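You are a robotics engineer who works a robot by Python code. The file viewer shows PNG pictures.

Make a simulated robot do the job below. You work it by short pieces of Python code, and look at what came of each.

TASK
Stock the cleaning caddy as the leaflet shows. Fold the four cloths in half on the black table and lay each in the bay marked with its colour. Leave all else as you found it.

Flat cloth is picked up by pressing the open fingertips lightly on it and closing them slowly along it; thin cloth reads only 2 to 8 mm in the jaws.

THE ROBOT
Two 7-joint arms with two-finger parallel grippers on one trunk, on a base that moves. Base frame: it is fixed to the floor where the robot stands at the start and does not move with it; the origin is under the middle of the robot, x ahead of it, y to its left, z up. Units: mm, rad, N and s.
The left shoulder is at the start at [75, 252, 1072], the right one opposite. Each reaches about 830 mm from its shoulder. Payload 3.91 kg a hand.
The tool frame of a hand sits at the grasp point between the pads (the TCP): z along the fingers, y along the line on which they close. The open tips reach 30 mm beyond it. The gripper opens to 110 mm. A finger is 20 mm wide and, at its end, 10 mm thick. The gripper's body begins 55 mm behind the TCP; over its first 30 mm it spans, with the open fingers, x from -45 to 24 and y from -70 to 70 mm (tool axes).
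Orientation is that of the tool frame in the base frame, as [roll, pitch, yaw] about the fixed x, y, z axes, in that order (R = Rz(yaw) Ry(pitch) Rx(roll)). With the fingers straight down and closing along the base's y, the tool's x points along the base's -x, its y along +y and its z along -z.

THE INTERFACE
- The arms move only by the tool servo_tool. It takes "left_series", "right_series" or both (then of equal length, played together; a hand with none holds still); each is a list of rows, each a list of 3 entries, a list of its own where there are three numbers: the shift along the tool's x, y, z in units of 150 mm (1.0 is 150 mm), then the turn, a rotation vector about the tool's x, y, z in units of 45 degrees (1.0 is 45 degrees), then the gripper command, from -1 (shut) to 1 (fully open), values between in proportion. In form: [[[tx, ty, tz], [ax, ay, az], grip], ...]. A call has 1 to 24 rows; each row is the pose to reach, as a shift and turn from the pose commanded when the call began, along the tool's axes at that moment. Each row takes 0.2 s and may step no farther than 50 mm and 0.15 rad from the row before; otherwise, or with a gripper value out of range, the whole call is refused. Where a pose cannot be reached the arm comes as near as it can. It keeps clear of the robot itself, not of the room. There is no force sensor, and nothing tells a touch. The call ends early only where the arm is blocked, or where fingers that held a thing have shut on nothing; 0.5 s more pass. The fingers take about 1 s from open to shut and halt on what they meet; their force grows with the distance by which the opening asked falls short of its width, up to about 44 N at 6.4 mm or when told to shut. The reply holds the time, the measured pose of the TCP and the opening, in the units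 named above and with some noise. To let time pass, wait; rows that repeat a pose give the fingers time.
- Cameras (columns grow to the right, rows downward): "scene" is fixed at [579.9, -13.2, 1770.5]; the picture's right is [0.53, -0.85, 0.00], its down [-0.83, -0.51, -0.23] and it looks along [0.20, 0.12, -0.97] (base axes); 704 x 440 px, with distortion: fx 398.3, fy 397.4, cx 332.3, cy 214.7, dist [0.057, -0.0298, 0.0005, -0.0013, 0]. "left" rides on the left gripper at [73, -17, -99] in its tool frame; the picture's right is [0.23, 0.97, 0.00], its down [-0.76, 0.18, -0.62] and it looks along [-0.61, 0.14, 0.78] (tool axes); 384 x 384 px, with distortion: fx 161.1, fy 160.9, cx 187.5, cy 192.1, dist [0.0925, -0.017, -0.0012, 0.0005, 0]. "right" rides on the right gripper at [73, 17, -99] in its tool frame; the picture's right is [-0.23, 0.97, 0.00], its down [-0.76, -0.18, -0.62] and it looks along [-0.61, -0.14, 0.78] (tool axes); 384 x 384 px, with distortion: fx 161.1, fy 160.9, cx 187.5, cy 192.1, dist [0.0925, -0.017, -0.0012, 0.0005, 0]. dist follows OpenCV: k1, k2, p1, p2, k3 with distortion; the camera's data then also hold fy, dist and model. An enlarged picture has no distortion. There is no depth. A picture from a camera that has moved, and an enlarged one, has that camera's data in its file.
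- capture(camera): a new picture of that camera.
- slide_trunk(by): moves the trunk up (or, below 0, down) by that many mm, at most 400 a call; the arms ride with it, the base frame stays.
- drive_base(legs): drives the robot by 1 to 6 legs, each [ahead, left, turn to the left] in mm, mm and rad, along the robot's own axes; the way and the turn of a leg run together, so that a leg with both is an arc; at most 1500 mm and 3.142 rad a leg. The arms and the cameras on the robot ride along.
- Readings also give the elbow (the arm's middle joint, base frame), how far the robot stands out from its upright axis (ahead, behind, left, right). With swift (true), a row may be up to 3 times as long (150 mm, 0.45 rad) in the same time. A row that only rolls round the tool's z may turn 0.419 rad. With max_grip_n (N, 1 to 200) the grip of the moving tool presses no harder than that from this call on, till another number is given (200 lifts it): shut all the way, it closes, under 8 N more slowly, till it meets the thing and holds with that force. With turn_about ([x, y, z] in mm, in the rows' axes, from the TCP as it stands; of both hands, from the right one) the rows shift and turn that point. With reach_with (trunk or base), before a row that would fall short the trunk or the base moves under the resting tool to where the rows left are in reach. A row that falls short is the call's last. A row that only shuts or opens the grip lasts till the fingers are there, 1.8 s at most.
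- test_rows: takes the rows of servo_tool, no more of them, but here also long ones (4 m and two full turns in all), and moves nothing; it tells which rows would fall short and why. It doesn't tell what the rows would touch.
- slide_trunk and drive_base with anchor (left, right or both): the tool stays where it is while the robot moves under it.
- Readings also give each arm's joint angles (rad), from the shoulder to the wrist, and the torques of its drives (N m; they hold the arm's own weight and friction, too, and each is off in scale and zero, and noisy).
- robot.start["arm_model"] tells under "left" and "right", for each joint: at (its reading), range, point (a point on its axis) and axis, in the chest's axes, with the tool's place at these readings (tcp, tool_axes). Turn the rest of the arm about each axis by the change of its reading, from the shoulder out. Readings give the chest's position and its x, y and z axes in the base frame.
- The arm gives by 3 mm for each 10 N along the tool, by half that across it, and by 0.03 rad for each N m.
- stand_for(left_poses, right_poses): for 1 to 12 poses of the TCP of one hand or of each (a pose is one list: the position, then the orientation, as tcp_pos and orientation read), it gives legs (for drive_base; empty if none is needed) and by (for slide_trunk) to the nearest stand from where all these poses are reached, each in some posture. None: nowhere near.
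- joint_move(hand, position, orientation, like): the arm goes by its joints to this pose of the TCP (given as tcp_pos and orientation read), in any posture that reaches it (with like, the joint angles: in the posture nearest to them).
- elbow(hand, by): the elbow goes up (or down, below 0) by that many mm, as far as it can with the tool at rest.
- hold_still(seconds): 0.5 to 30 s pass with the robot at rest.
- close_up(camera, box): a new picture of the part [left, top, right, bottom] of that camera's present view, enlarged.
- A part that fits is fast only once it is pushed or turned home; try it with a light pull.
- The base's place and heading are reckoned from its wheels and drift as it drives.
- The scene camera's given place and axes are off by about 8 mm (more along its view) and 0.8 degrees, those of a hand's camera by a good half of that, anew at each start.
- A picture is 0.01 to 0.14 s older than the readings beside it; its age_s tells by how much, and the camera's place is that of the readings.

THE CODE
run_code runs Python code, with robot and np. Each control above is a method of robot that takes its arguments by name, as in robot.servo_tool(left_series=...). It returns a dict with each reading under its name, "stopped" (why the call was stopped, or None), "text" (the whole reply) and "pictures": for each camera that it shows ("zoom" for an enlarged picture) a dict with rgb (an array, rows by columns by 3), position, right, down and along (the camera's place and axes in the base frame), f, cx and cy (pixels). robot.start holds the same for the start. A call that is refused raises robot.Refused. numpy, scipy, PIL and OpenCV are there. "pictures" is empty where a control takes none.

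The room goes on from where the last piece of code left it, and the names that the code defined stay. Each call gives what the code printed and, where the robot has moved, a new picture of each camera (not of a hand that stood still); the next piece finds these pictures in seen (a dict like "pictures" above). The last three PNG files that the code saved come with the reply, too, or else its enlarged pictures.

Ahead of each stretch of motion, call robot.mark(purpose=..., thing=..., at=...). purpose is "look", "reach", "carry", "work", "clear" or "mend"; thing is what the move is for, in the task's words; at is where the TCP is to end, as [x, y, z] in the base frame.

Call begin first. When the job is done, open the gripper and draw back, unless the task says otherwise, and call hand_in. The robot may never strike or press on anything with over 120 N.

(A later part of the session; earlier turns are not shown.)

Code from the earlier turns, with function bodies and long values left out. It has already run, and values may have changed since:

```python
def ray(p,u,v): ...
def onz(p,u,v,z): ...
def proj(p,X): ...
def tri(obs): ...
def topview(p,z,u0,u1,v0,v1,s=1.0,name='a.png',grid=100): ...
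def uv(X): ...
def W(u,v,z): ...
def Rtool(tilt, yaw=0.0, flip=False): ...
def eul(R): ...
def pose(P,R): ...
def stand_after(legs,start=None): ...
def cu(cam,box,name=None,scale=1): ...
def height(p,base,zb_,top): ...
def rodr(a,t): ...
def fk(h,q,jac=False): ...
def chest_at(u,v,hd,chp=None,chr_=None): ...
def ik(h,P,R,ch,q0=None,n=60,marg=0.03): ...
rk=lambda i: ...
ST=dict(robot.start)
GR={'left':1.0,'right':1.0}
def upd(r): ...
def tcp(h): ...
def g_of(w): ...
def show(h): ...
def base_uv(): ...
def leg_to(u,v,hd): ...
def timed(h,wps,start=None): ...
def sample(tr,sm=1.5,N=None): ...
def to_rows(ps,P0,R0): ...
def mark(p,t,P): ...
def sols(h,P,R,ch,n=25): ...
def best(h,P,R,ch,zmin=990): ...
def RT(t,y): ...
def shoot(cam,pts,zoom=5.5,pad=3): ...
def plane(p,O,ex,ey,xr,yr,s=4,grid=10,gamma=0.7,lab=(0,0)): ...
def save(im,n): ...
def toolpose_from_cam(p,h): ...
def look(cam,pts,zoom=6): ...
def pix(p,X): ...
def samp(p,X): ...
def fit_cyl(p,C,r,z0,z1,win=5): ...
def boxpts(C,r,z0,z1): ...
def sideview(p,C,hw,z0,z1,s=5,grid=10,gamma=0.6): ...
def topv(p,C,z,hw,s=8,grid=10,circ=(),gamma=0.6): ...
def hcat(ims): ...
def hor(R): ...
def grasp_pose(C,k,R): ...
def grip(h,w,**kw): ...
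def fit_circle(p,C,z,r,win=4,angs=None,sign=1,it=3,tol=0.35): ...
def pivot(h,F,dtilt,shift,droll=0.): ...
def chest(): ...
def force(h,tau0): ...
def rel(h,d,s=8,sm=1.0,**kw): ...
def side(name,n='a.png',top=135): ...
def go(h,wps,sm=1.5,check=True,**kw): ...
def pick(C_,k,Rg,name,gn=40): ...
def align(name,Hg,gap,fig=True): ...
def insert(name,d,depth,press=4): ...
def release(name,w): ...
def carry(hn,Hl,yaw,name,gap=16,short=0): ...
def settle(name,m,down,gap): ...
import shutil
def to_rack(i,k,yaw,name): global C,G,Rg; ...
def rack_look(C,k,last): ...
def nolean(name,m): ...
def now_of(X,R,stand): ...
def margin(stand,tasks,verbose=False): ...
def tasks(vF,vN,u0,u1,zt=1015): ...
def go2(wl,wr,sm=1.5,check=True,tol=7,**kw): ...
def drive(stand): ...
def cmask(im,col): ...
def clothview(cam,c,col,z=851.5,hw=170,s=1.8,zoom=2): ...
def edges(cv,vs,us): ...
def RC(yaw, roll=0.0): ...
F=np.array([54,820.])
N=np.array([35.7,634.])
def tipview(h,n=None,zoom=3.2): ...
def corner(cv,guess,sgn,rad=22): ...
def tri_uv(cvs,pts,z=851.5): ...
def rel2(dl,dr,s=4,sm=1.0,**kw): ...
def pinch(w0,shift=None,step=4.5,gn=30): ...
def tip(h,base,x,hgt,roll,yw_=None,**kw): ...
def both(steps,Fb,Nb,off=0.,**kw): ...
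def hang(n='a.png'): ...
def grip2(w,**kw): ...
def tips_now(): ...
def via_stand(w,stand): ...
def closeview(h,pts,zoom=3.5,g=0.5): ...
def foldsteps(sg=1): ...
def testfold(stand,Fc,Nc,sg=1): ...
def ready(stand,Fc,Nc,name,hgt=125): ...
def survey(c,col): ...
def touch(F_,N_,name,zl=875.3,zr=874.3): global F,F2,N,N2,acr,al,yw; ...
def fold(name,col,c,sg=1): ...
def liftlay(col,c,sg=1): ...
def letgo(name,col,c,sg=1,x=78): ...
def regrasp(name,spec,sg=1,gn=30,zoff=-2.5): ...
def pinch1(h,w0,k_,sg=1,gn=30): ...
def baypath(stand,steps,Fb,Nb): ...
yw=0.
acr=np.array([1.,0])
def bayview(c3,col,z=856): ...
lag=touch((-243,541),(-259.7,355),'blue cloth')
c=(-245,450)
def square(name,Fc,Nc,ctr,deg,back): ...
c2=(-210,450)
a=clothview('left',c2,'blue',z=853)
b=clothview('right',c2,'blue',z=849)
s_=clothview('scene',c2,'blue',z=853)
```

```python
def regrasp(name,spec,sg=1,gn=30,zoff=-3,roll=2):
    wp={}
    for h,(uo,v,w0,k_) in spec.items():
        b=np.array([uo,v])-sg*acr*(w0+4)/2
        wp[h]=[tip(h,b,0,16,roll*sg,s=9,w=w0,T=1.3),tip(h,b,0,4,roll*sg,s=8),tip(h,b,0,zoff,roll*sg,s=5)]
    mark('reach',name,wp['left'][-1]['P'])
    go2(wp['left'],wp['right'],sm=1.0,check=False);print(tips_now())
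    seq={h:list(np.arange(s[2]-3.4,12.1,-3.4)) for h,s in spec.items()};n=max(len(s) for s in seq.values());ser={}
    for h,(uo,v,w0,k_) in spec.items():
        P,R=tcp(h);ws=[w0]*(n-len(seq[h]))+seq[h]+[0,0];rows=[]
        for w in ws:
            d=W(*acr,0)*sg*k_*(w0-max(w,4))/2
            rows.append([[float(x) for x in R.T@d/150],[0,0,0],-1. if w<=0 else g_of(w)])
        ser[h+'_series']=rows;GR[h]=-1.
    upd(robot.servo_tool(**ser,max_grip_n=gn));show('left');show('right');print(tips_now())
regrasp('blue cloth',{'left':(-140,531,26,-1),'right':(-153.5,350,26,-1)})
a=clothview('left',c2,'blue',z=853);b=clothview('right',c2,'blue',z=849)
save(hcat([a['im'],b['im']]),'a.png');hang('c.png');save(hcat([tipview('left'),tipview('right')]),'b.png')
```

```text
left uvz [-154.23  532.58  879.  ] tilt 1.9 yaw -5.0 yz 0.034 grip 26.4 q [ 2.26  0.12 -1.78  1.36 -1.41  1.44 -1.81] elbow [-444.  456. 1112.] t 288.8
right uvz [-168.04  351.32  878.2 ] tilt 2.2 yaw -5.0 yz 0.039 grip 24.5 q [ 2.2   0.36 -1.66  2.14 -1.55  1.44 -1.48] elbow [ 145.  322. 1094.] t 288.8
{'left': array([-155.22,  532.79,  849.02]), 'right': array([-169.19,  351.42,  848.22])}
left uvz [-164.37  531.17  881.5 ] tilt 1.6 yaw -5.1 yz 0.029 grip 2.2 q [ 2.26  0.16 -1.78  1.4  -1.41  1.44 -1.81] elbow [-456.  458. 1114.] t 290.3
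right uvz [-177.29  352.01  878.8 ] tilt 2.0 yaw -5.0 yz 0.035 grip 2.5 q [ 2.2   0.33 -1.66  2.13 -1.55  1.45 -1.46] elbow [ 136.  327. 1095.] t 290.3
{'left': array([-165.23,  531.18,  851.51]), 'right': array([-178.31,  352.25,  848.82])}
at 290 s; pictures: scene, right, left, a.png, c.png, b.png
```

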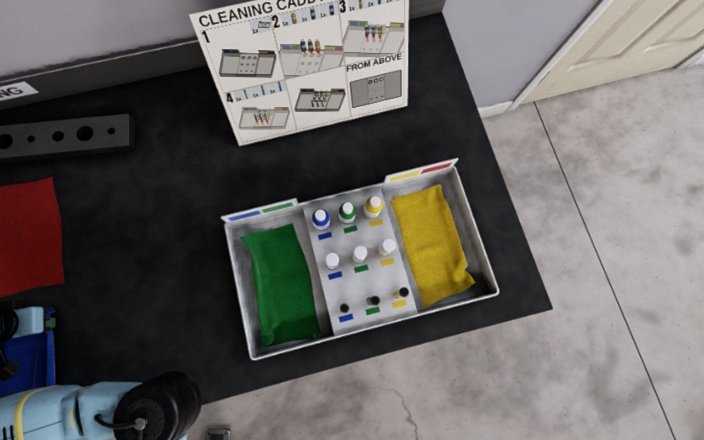

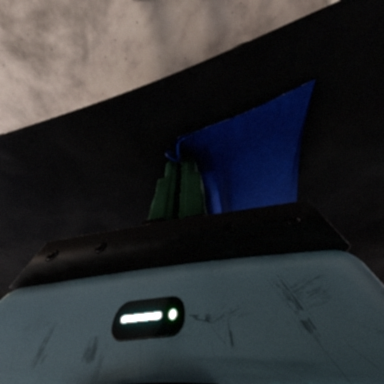

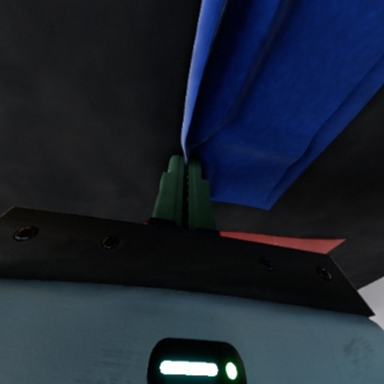

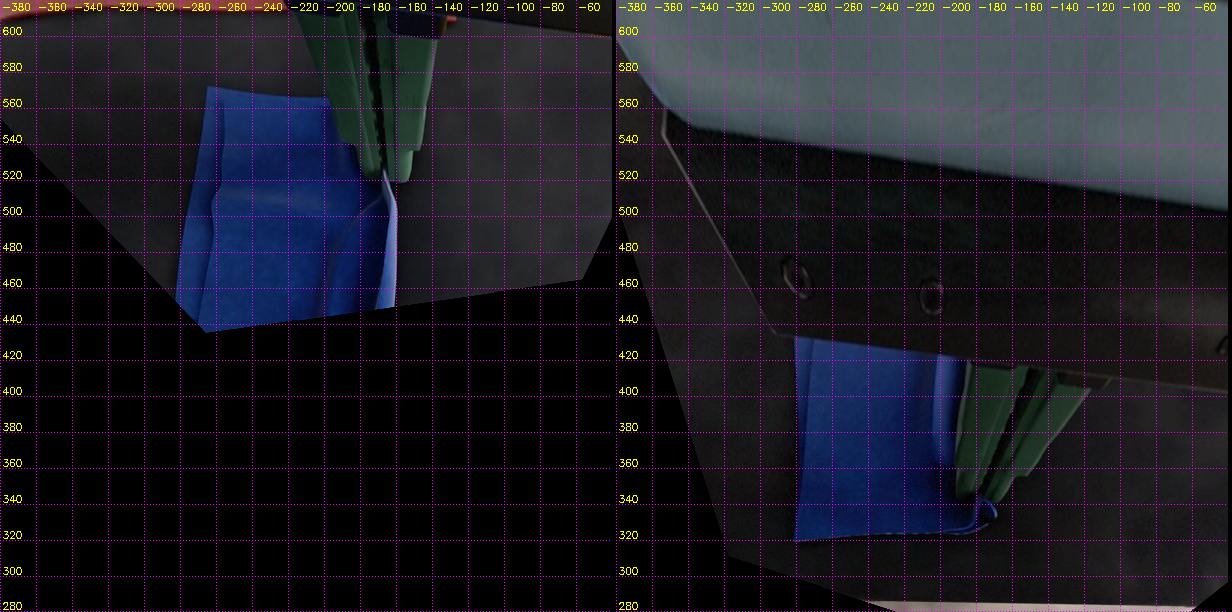

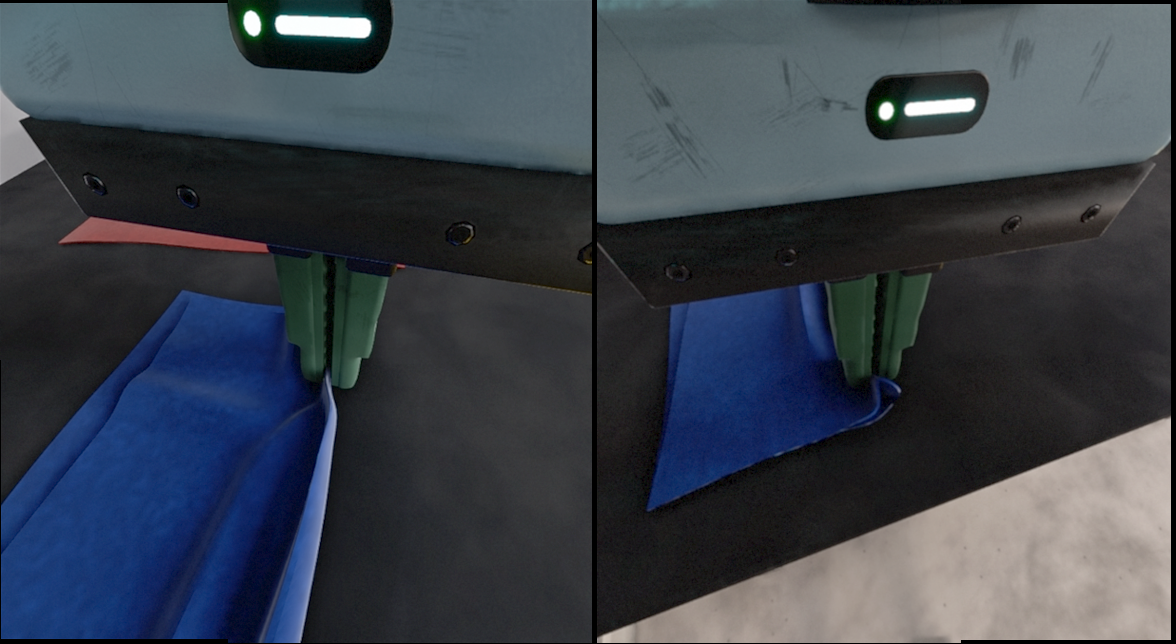

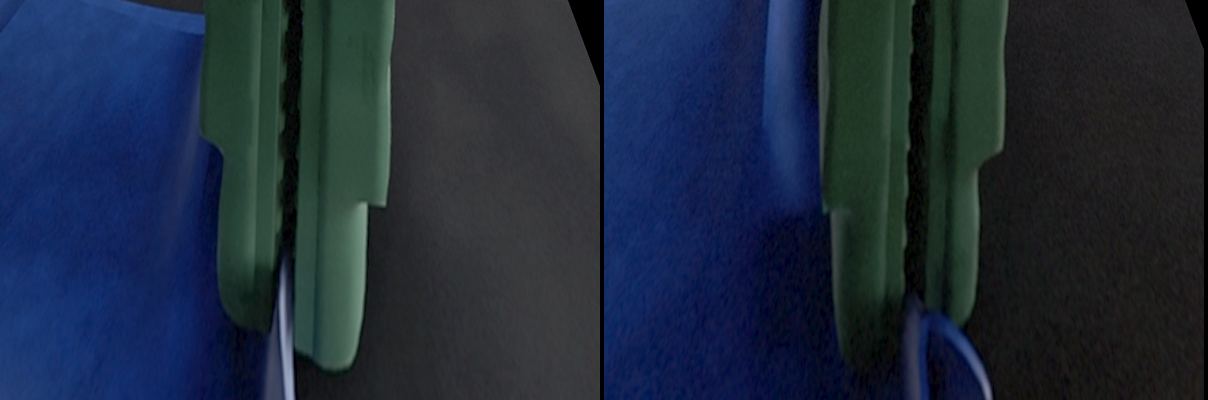

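```python
T=tips_now();Fb=T['left'][:2];Nb=T['right'][:2];SP=np.linalg.norm(Fb-Nb);print(SP)
l0=[tip('left',Fb,-8,60,0,s=18),tip('left',Fb,-12,125,0,s=25)];r0=[tip('right',Nb,-8,60,0,s=18),tip('right',Nb,-12,125,0,s=25)]
FB=(0,567);NB=(0,567-SP)
SL=(268,53,-12)
l,r=baypath(SL,[(372,185,-7,30)],FB,NB)
l2,r2=baypath(SL,[(405,115,-11,30),(290,15,-13,30)],FB,NB)
go2(l0+l+l2,r0+r+r2,test=True)
mark('carry','blue cloth',W(290,567,898))
go2(l0+l,r0+r,tol=9)
hang('b.png')
assert min(ST['left_grip_width'],ST['right_grip_width'])>1.4
drive(SL)
c3=(340,480)
a=clothview('left',c3,'green',z=886,hw=180);b=clothview('right',c3,'green',z=881,hw=180);s_=clothview('scene',c3,'green',z=886,hw=180)
save(hcat([a['im'],b['im'],s_['im']]),'a.png');hang('c.png');print(tips_now())
```

```text
179.4129561131702
18 rows; every row is in reach
left uvz [-166.15  520.74 1059.2 ] tilt 6.7 yaw -0.1 yz -0.116 grip 2.2 q [ 2.48  0.23 -1.55  1.39 -1.22  1.61 -1.74] elbow [-481.  442. 1191.] t 292.7
right uvz [-167.77  340.49 1059.8 ] tilt 7.0 yaw 0.1 yz -0.122 grip 2.8 q [ 2.5   0.26 -1.38  1.97 -1.11  1.81 -1.58] elbow [ 112.  311. 1200.] t 292.7
base [267.34  56.51 -10.92] None
left uvz [ 361.41  574.71 1059.1 ] tilt 6.7 yaw 0.8 yz -0.117 grip 2.2 q [ 2.48  0.23 -1.55  1.4  -1.22  1.61 -1.74] elbow [  48.  492. 1191.] t 299.0
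right uvz [ 363.06  395.25 1059.4 ] tilt 7.0 yaw 0.9 yz -0.122 grip 2.8 q [ 2.5   0.26 -1.38  1.97 -1.11  1.81 -1.58] elbow [ 644.  370. 1200.] t 299.0
{'left': array([ 364.93,  574.76, 1029.31]), 'right': array([ 366.73,  395.03, 1029.63])}
at 300 s; pictures: scene, right, left, b.png, a.png, c.png
```

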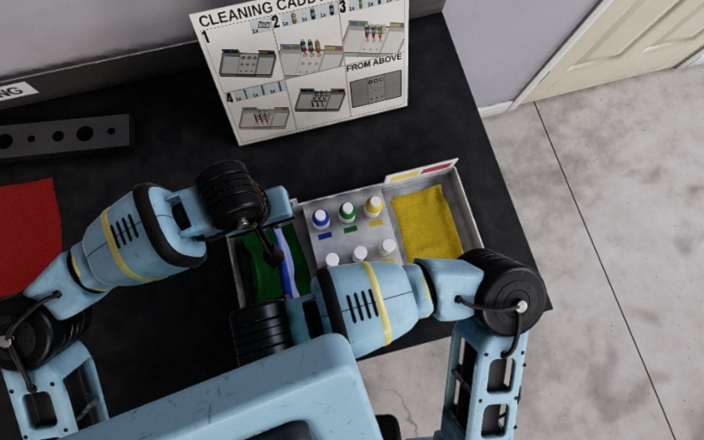

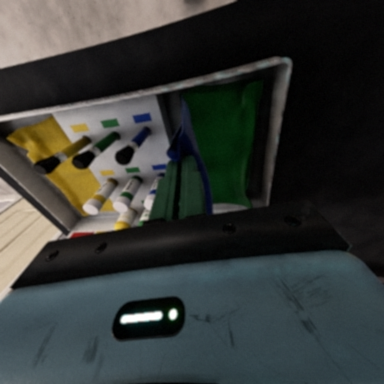

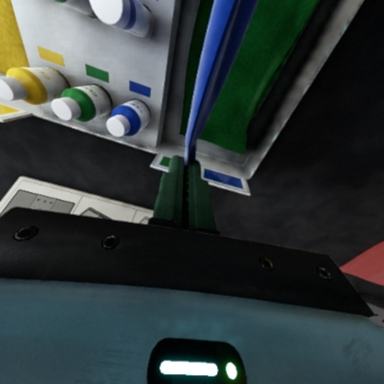

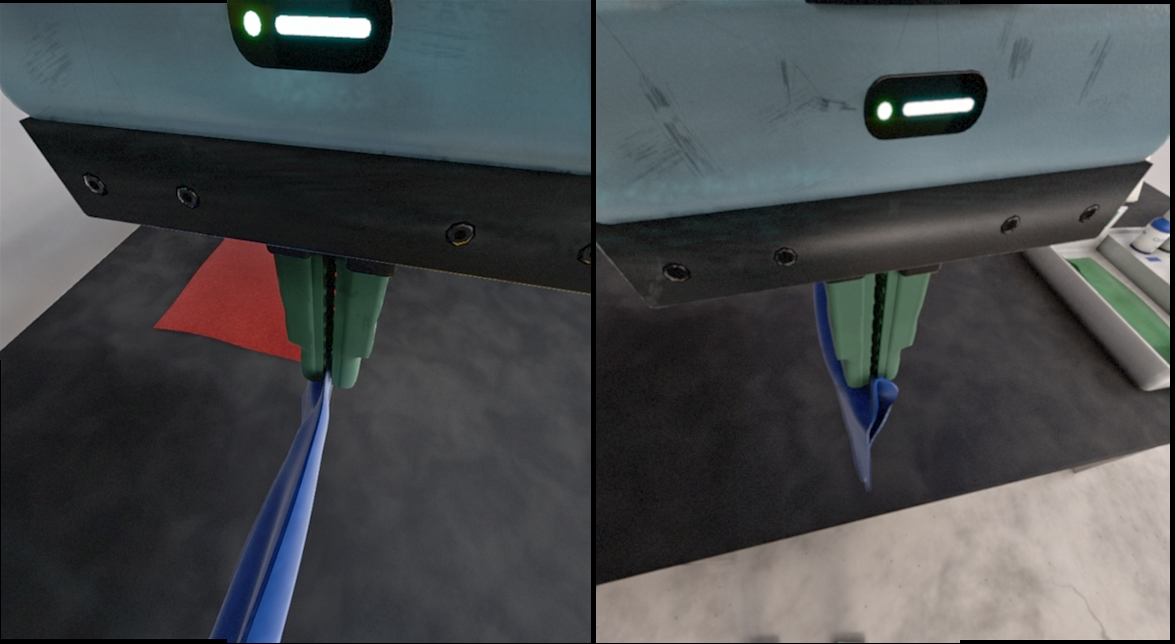

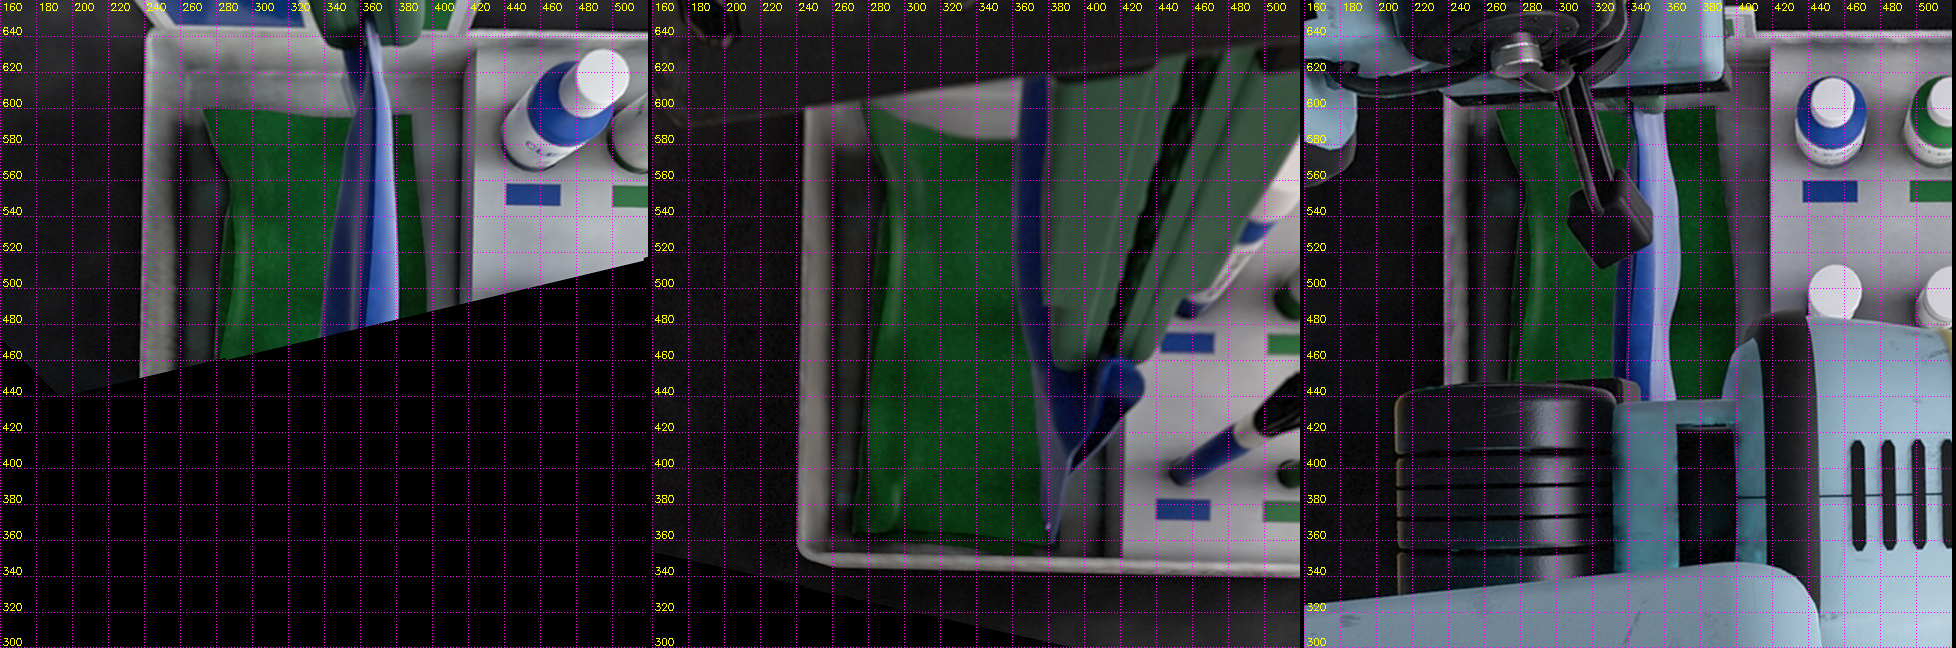

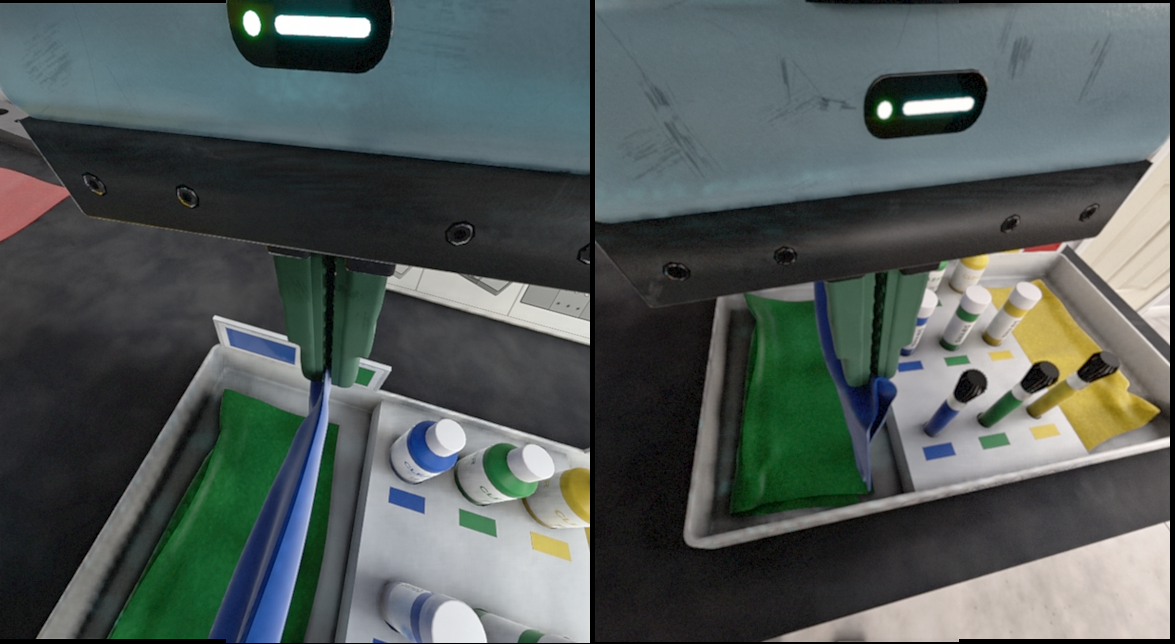

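```python
Fb=np.array([4.,571.5]);Nb=np.array([3.,392.]);yw=0.;acr=np.array([1.,0])
both([(396,152,-9,28),(407,124,-10,18),(402,111,-11,14),(376,102,-12,20),(345,79,-13,22),(315,49,-13,22),(300,29,-13,16),(294,19,-13,9)],Fb,Nb,sm=1.2)
bayview(c3,'blue',z=859);
```

```text
left uvz [291.75 571.8  897.1 ] tilt 12.8 yaw -0.3 yz -0.222 grip 2.2 q [ 2.24  0.54 -1.69  1.79 -1.46  1.27 -1.71] elbow [ -50.  501. 1103.] t 302.9
right uvz [291.28 392.38 896.1 ] tilt 12.9 yaw 0.1 yz -0.224 grip 2.8 q [ 2.33 -0.03 -1.7   1.92 -1.38  1.59 -1.42] elbow [ 552.  410. 1138.] t 302.9
{'left': array([298.4 , 571.84, 867.85]), 'right': array([297.99, 392.39, 866.86])}
at 303 s; pictures: scene, right, left, a.png, c.png
```

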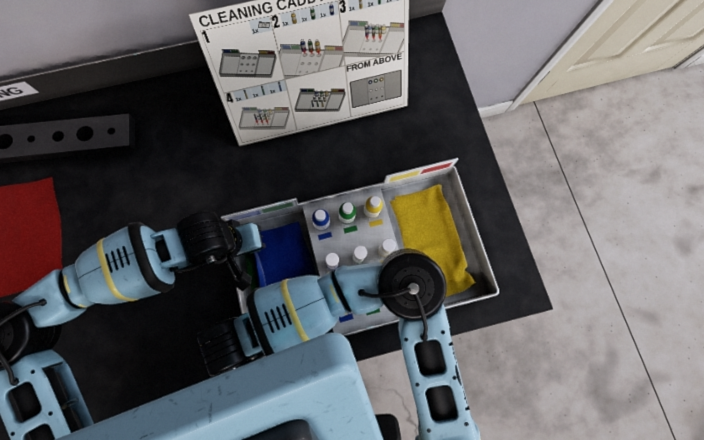

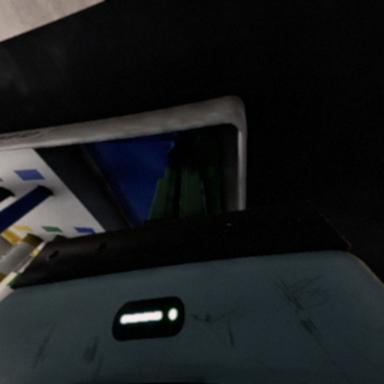

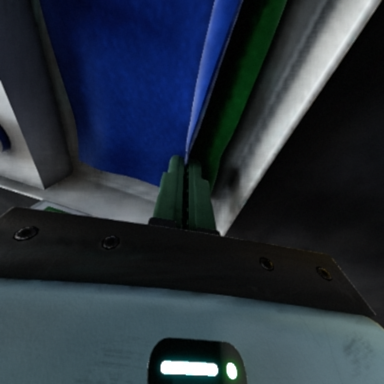

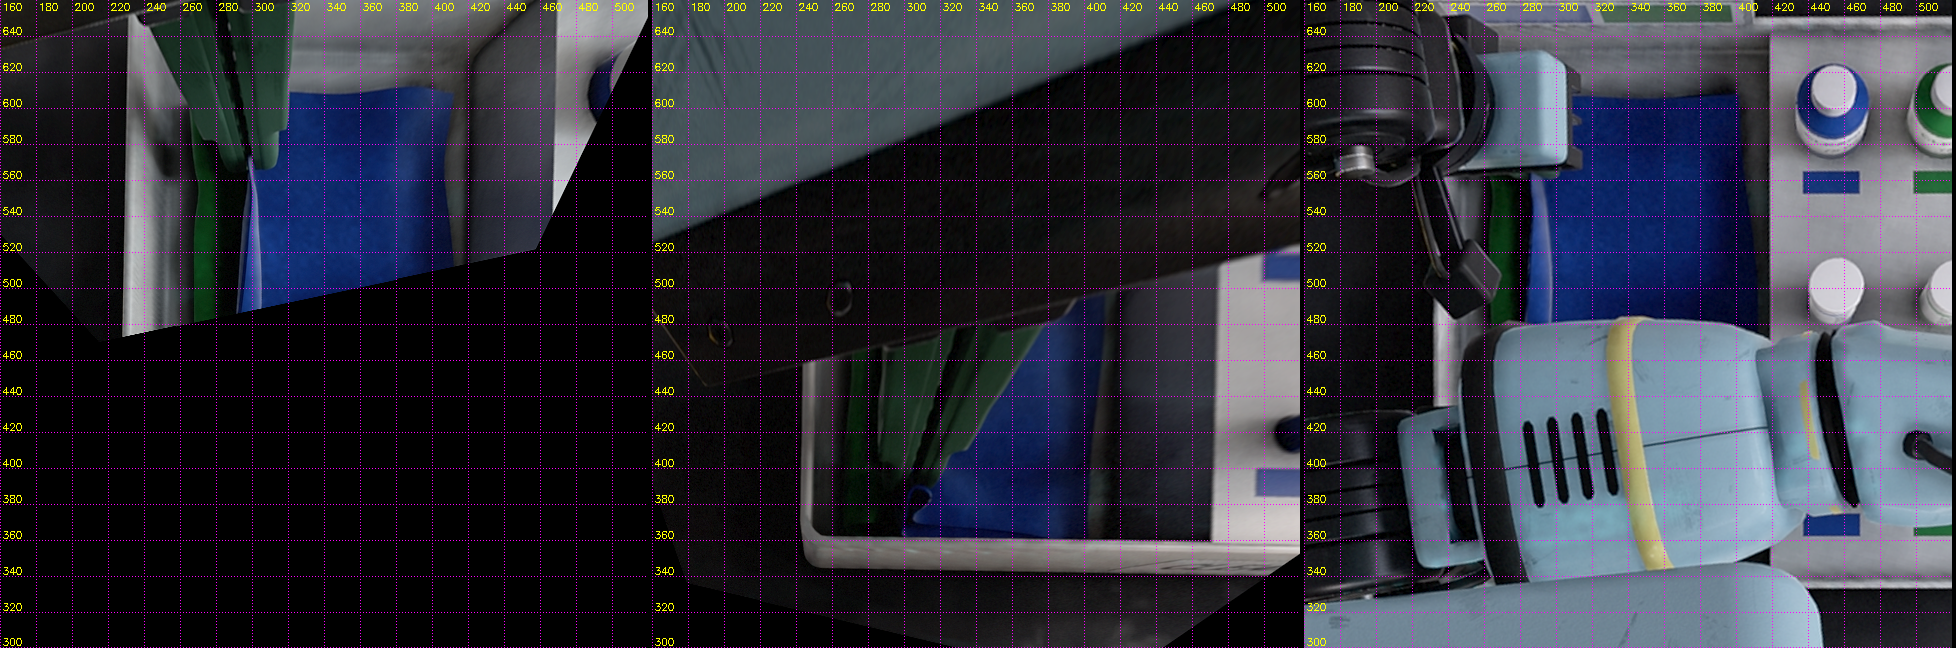

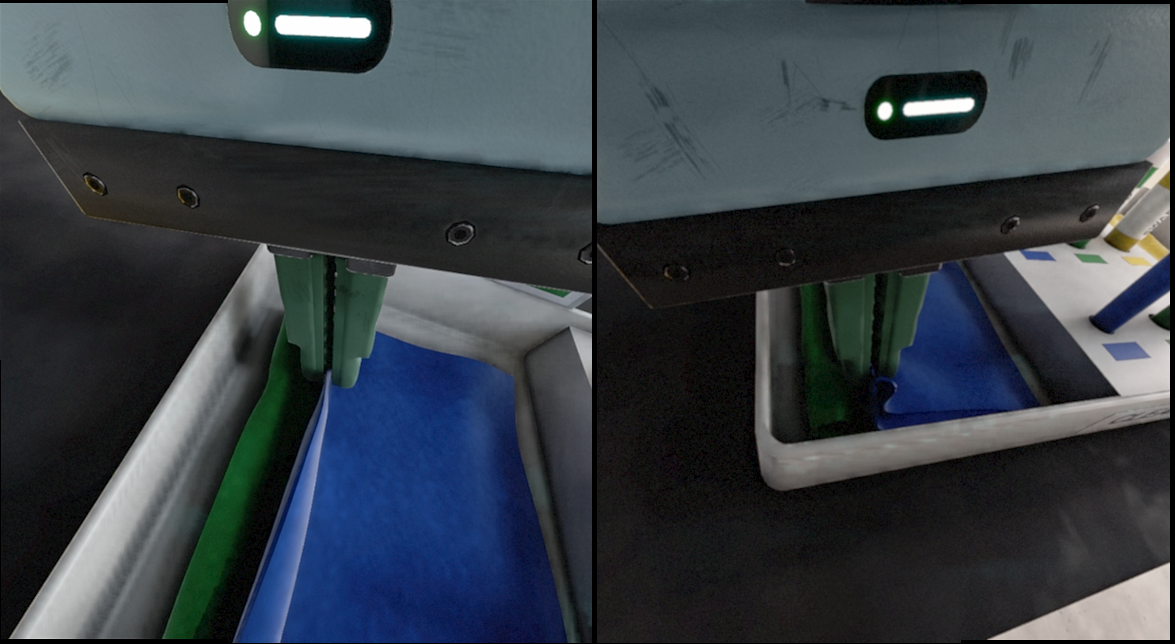

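```python
mark('clear','blue cloth',W(285,571,945))
grip2(28)
both([(291,30,-12,8),(285,66,-6,18)],Fb,Nb,sm=1.0)
a,b=bayview(c3,'blue',z=859)
edges(a,(490,520,550),());edges(b,(372,380,390),())
save(hcat([closeview('right',[W(u,v,z) for u in(255,425) for v in(345,470) for z in(853,880)],4,0.45),closeview('left',[W(u,v,z) for u in(255,425) for v in(500,625) for z in(853,880)],3,0.5)]),'b.png')
```

```text
left uvz [285.89 572.   945.6 ] tilt 6.3 yaw -0.1 yz -0.109 grip 28.2 q [ 2.33  0.49 -1.66  1.73 -1.36  1.45 -1.72] elbow [ -35.  500. 1134.] t 304.9
right uvz [284.62 391.81 944.7 ] tilt 6.0 yaw -0.0 yz -0.104 grip 27.6 q [ 2.37  0.03 -1.58  1.94 -1.33  1.59 -1.44] elbow [ 572.  404. 1154.] t 304.9
{'left': array([289.17, 571.84, 915.78]), 'right': array([287.75, 391.93, 914.86])}
   v 490: u 280.8 .. 318.6 mid 299.7 w 37.8
   v 520: u 280.8 .. 395.3 mid 338.1 w 114.4
   v 550: u 279.7 .. 396.4 mid 338.1 w 116.7
   v 372: u 288.1 .. 388.6 mid 338.3 w 100.6
   v 380: u 284.2 .. 497.5 mid 390.8 w 213.3
   v 390: u 283.1 .. 509.7 mid 396.4 w 226.7
at 305 s; pictures: scene, right, left, a.png, c.png, b.png
```

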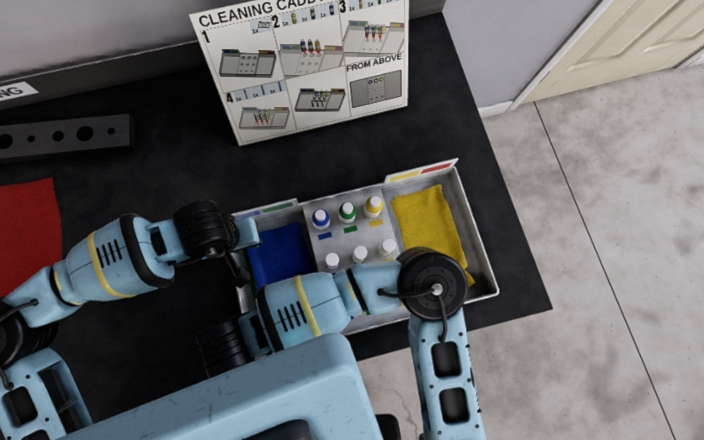

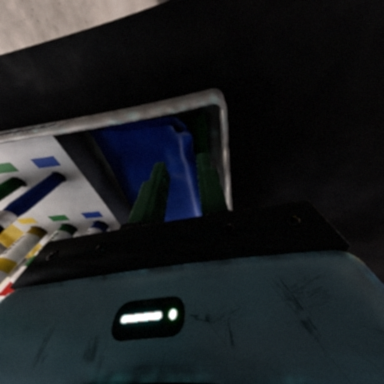

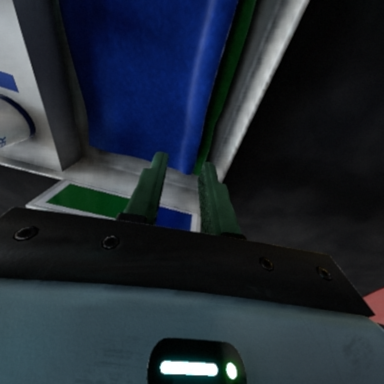

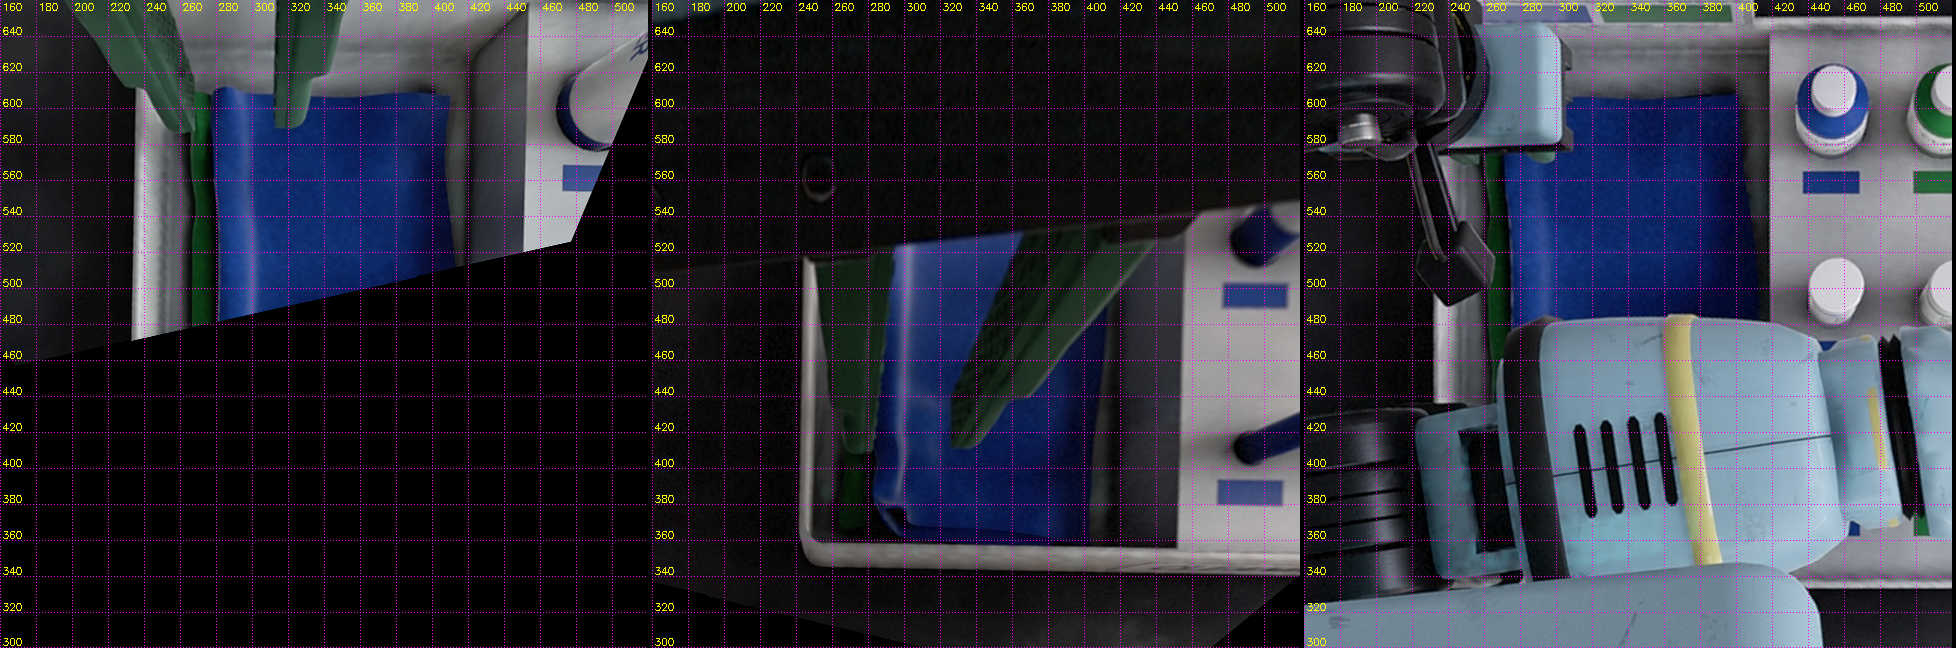

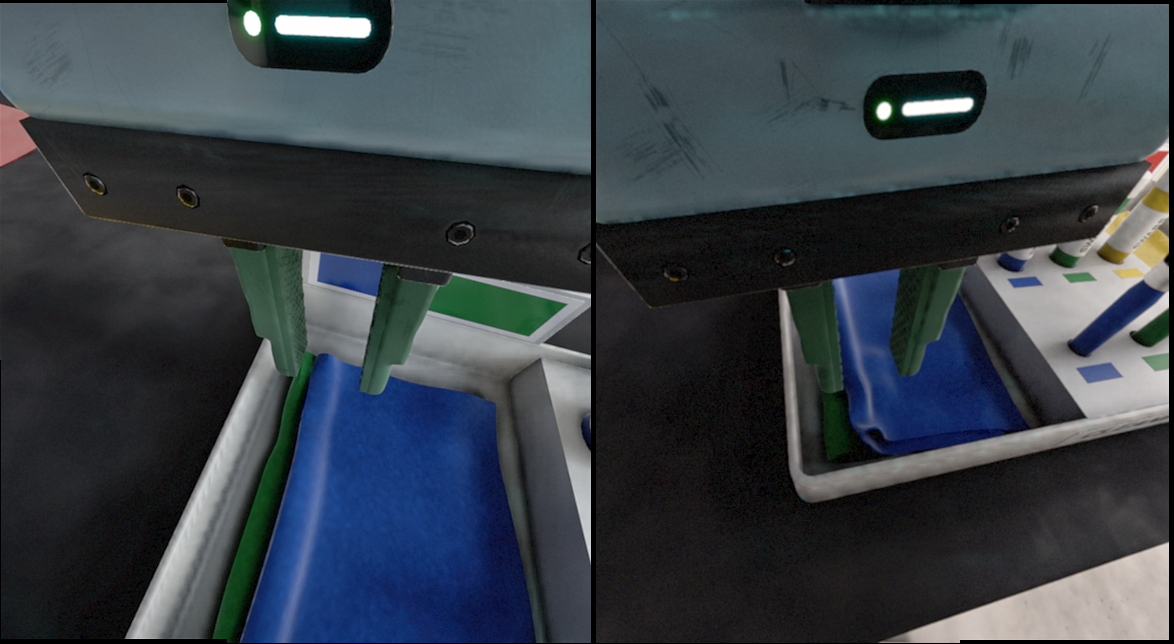

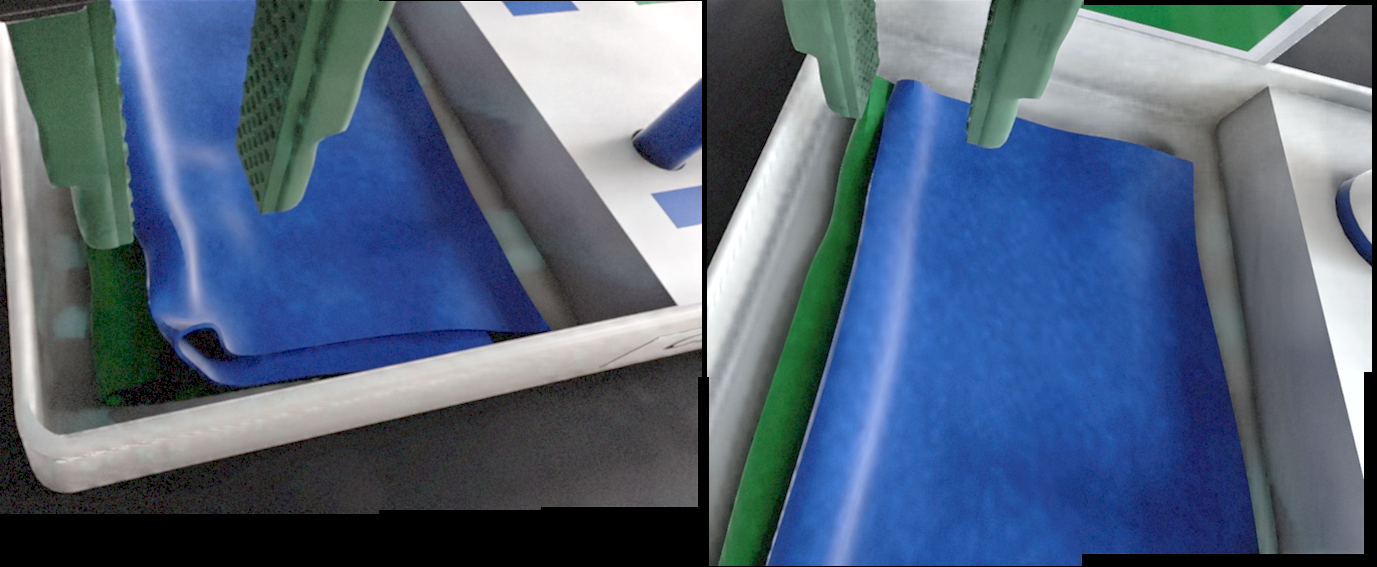

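```python
import inspect
s_=clothview('scene',(-243,735),'red',z=851.5,hw=200)
edges(s_,[735+d for d in(-110,-60,0,60,110)],[-243+d for d in(-100,-50,0,50,100)])
save(s_['im'],'a.png')
r=robot.capture(camera='scene');save(r['pictures']['scene']['rgb'],'b.png')
print(base_uv(),tips_now())
```

```text
   v 625: u -277.2 .. -221.1 mid -249.1 w 56.1
   v 675: u -275.5 .. -134.9 mid -205.2 w 140.6
   v 735: u -272.2 .. -129.9 mid -201.1 w 142.2
   v 795: u -268.3 .. -133.3 mid -200.8 w 135.0
   v 845: u -264.9 .. -137.7 mid -201.3 w 127.2
   u -243: v 613.6 .. 865.3
   u -193: v 639.7 .. 860.3
   u -143: v 653.6 .. 860.8
(np.float64(267.5501666666822), np.float64(56.436763874539864), np.float64(-10.917943268714707)) {'left': array([289.17, 571.84, 915.78]), 'right': array([287.75, 391.93, 914.86])}
at 305 s; pictures: a.png, b.png
```

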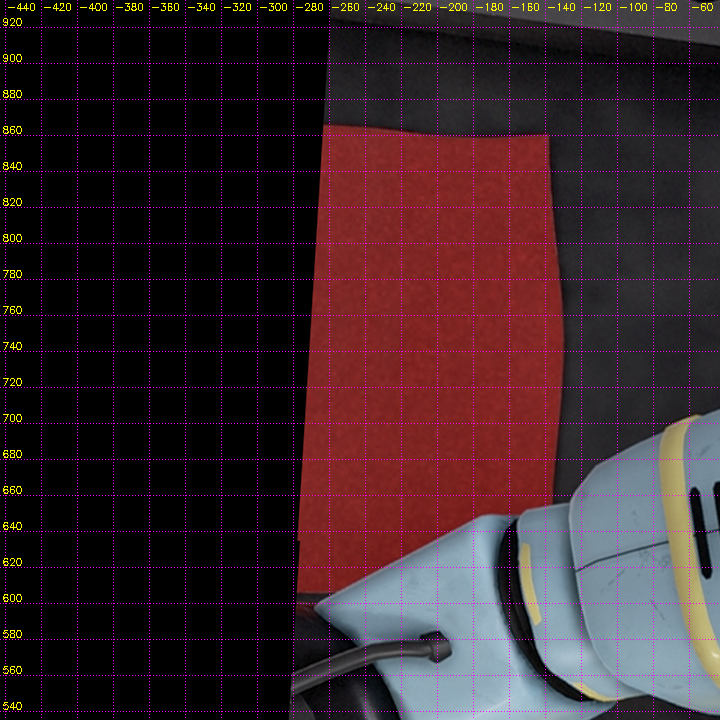

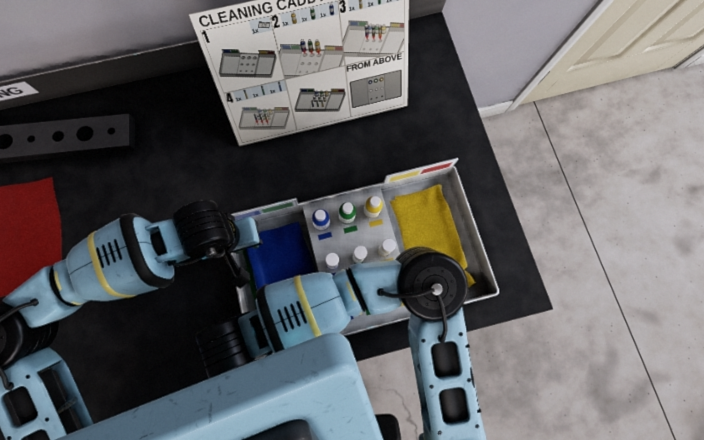

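```python
z=cu('scene',(185,0,425,150),'a.png')
z=cu('scene',(215,140,515,340),'b.png')
for st in [(-200,148,-14),(-220,148,-14),(-235,148,-14),(-220,150,-8),(-240,150,-8),(-200,140,-20)]:
    testfold(st,(-258,826),(-260,636))
print(ST.keys())
```

```text
(-200, 148, -14) 19 rows; right hand would fall short: row 5, 6, 7, 8, 9, 10, 11, 12 (row 5: the arm would meet the robot's body; short by 37.0 mm and 0.017 rad; the last pose is in reach with the trunk moved by -200.0 mm; with reach_with the robot looks for a place from which the rows are in reach)
(-220, 148, -14) 18 rows; right hand would fall short: row 5, 6, 10, 11 (row 5: the arm would meet the robot's body; short by 26.0 mm and 0.017 rad; the last pose is in reach with the trunk moved by 150.0 mm; with reach_with the robot looks for a place from which the rows are in reach)
(-235, 148, -14) 18 rows; every row is in reach
(-220, 150, -8) 18 rows; left hand would fall short: row 15, 16 (row 15: the arm is stretched; short by 29.0 mm and 0.017 rad; another posture of the arm reaches the last pose; with reach_with the robot looks for a place from which the rows are in reach)
(-240, 150, -8) 18 rows; left hand would fall short: row 14, 15, 16 (row 14: the arm is stretched; short by 33.0 mm and 0.0 rad; another posture of the arm reaches the last pose; with reach_with the robot looks for a place from which the rows are in reach)
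(-200, 140, -20) 19 rows; right hand would fall short: row 4, 5, 6, 7, 8, 9, 10, 11, 12, 13, 14 (row 4: the arm would meet the robot's body; short by 31.0 mm and 0.035 rad; the last pose is in reach with the trunk moved by 100.0 mm; with reach_with the robot looks for a place from which the rows are in reach)
dict_keys(['stopped', 'text', 't', 'left_tcp_pos', 'left_orientation', 'left_grip_width', 'left_joint angles', 'left_joint torques', 'left_elbow', 'right_tcp_pos', 'right_orientation', 'right_grip_width', 'right_joint angles', 'right_joint torques', 'right_elbow', 'trunk travel left (down, up)', 'robot x, y, heading', 'stands out', 'chest position', 'chest axes', 'pictures', 'arm_model', "left joints allow a turn about the tool's z of", "right joints allow a turn about the tool's z of", 'left hand out of reach, approached as far as the arm can'])
at 305 s; pictures: scene, a.png, b.png
```

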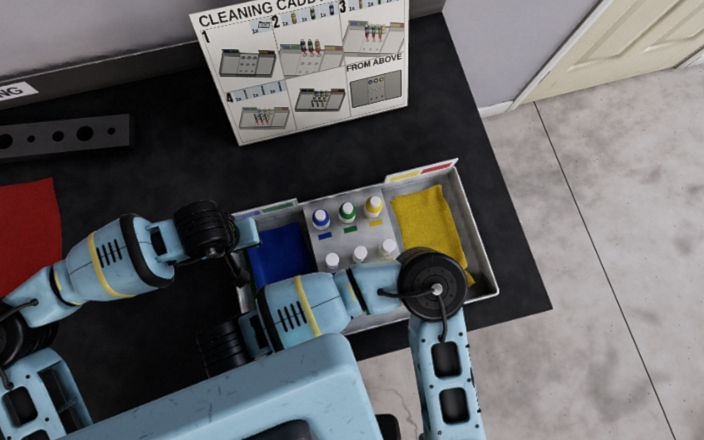

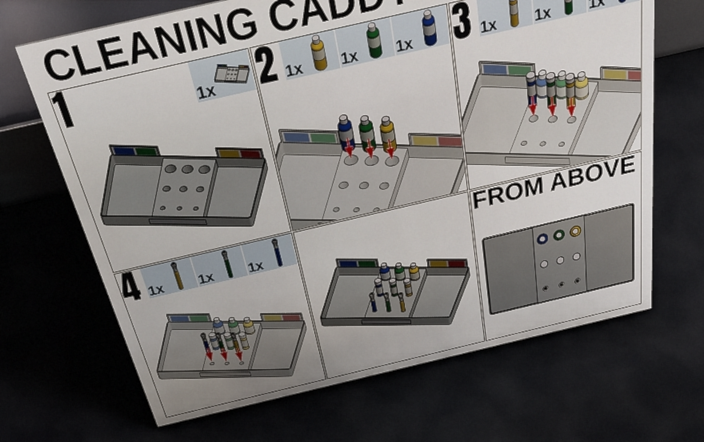

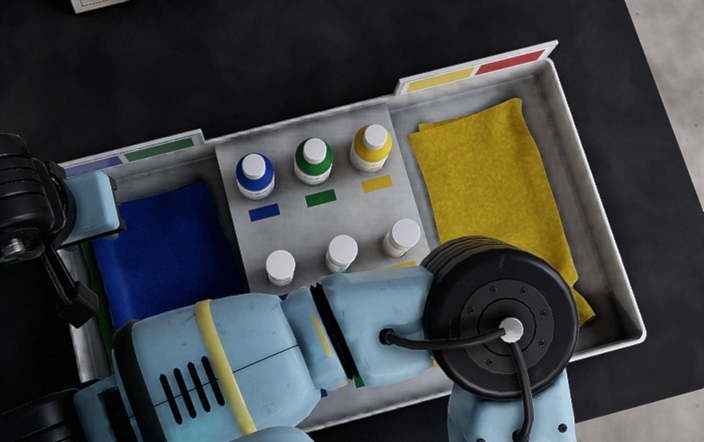

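```python
print('elbows',uv(ST['left_elbow']),uv(ST['right_elbow']),ST['stands out'],ST['trunk travel left (down, up)'],ST['chest position'])
print(ST['left_joint angles'],ST['right_joint angles'])
for st in [(-245,150,-14),(-235,152,-15),(-245,152,-16),(-255,152,-16),(-240,154,-14)]:
    testfold(st,(-258,824),(-261,636))
    testfold(st,(-250,828),(-253,640))
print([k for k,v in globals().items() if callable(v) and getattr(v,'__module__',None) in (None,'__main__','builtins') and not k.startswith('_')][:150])
```

```text
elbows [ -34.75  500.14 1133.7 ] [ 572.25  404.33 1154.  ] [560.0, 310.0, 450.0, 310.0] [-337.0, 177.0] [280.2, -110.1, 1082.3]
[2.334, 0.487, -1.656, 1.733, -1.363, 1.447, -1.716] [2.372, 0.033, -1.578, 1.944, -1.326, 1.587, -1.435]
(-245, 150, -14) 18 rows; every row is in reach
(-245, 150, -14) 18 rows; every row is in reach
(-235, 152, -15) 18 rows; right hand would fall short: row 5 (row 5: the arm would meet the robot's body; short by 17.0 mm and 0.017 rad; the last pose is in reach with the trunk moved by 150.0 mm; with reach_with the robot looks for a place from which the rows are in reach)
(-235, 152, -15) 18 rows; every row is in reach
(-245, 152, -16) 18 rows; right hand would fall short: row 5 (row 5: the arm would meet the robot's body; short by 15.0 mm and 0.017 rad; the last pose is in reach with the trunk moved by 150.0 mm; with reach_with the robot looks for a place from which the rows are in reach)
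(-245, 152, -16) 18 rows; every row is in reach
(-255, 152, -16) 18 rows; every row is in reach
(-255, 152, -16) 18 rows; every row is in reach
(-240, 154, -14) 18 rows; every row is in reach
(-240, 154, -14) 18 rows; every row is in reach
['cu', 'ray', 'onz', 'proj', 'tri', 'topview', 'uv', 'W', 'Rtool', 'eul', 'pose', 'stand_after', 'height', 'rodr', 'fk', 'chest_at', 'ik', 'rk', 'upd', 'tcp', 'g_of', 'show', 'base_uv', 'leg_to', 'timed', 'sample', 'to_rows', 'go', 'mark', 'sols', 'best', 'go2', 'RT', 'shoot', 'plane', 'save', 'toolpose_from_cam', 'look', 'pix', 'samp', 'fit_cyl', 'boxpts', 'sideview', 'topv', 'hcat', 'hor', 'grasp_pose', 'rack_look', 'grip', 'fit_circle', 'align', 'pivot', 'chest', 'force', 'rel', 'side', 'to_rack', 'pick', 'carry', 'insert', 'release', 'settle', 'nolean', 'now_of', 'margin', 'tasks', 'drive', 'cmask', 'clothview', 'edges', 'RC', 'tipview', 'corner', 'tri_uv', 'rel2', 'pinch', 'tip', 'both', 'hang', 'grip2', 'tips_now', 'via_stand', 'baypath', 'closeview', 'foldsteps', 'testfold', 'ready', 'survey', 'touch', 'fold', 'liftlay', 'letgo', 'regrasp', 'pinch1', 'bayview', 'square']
at 305 s; pictures: scene
```

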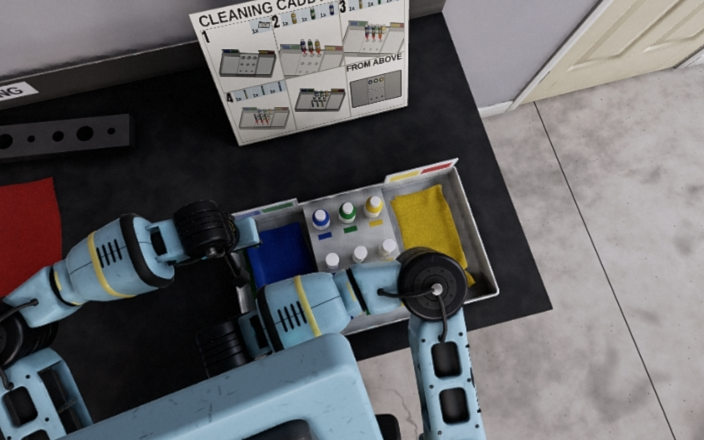

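```python
stand=(-245,150,-14);yw=0.;acr=np.array([1.,0])
Fc,Nc=(-256,824),(-258,638)
l,r=ready(stand,Fc,Nc,'red cloth',hgt=140)
T=tips_now()
l0=tip('left',T['left'][:2],-6,135,-3,s=25);r0=tip('right',T['right'][:2],-6,135,-3,s=25)
go2([l0,l],[r0,r])
print(tips_now())
drive(stand)
c=(-257,733)
vl,vr=survey(c,'red')
print('elbows',uv(ST['left_elbow']),uv(ST['right_elbow']))
```

```text
via [ 220.33  728.87 1019.3 ] [ 228.33  543.03 1018.  ]
left uvz [ 220.21  727.36 1019.7 ] tilt 0.4 yaw 3.5 yz 0.006 grip 45.3 q [ 2.41  0.33 -1.68  0.96 -1.34  1.71 -2.25] elbow [  17.  501. 1160.] t 307.7
right uvz [ 228.62  543.01 1016.8 ] tilt 0.2 yaw 3.1 yz -0.002 grip 45.3 q [ 2.36 -0.19 -1.44  1.17 -1.39  1.74 -2.  ] elbow [ 500.  407. 1150.] t 307.7
{'left': array([220.04, 727.44, 989.7 ]), 'right': array([228.67, 542.92, 986.8 ])}
STOPPED: stopped in leg 1: the robot was blocked (the scanner: something stands in the base's way); the commanded pose is now the measured one
base [-220.27  149.3   -13.38] stopped in leg 1: the robot was blocked (the scanner: something stands in the base's way); the commanded pose is now the measured one
left uvz [-242.71  816.93 1019.6 ] tilt 0.3 yaw 1.2 yz 0.004 grip 45.3 q [ 2.41  0.33 -1.68  0.97 -1.34  1.71 -2.25] elbow [-456.  598. 1160.] t 316.7
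right uvz [-241.32  631.81 1016.6 ] tilt 0.2 yaw 0.9 yz -0.002 grip 45.3 q [ 2.36 -0.19 -1.44  1.18 -1.39  1.74 -2.  ] elbow [  24.  485. 1150.] t 316.7
L
   v 773: u -371.2 .. -116.2 mid -243.7 w 255.0
   v 803: u -370.1 .. -118.4 mid -244.2 w 251.7
   v 828: u -371.2 .. -120.1 mid -245.6 w 251.1
   v 843: u -372.3 .. -121.2 mid -246.7 w 251.1
   u -357: v 697.7 .. 867.7
   u -307: v 709.9 .. 870.5
   u -257: v 722.7 .. 874.9
   u -207: v 734.9 .. 871.1
   u -157: v 747.7 .. 866.1
R
   v 623: u -372.8 .. -122.8 mid -247.8 w 250.0
   v 638: u -371.7 .. -123.4 mid -247.6 w 248.3
   v 663: u -370.6 .. -122.8 mid -246.7 w 247.8
   v 693: u -371.2 .. -119.5 mid -245.3 w 251.7
   u -357: v 617.7 .. 846.1
   u -307: v 622.7 .. 726.6
   u -257: v 621.1 .. 847.2
   u -207: v 622.2 .. 848.3
   u -157: v 618.8 .. 848.8
elbows [-455.55  598.23 1160.  ] [  23.92  485.46 1150.  ]
at 317 s; pictures: scene, right, left, a.png
```

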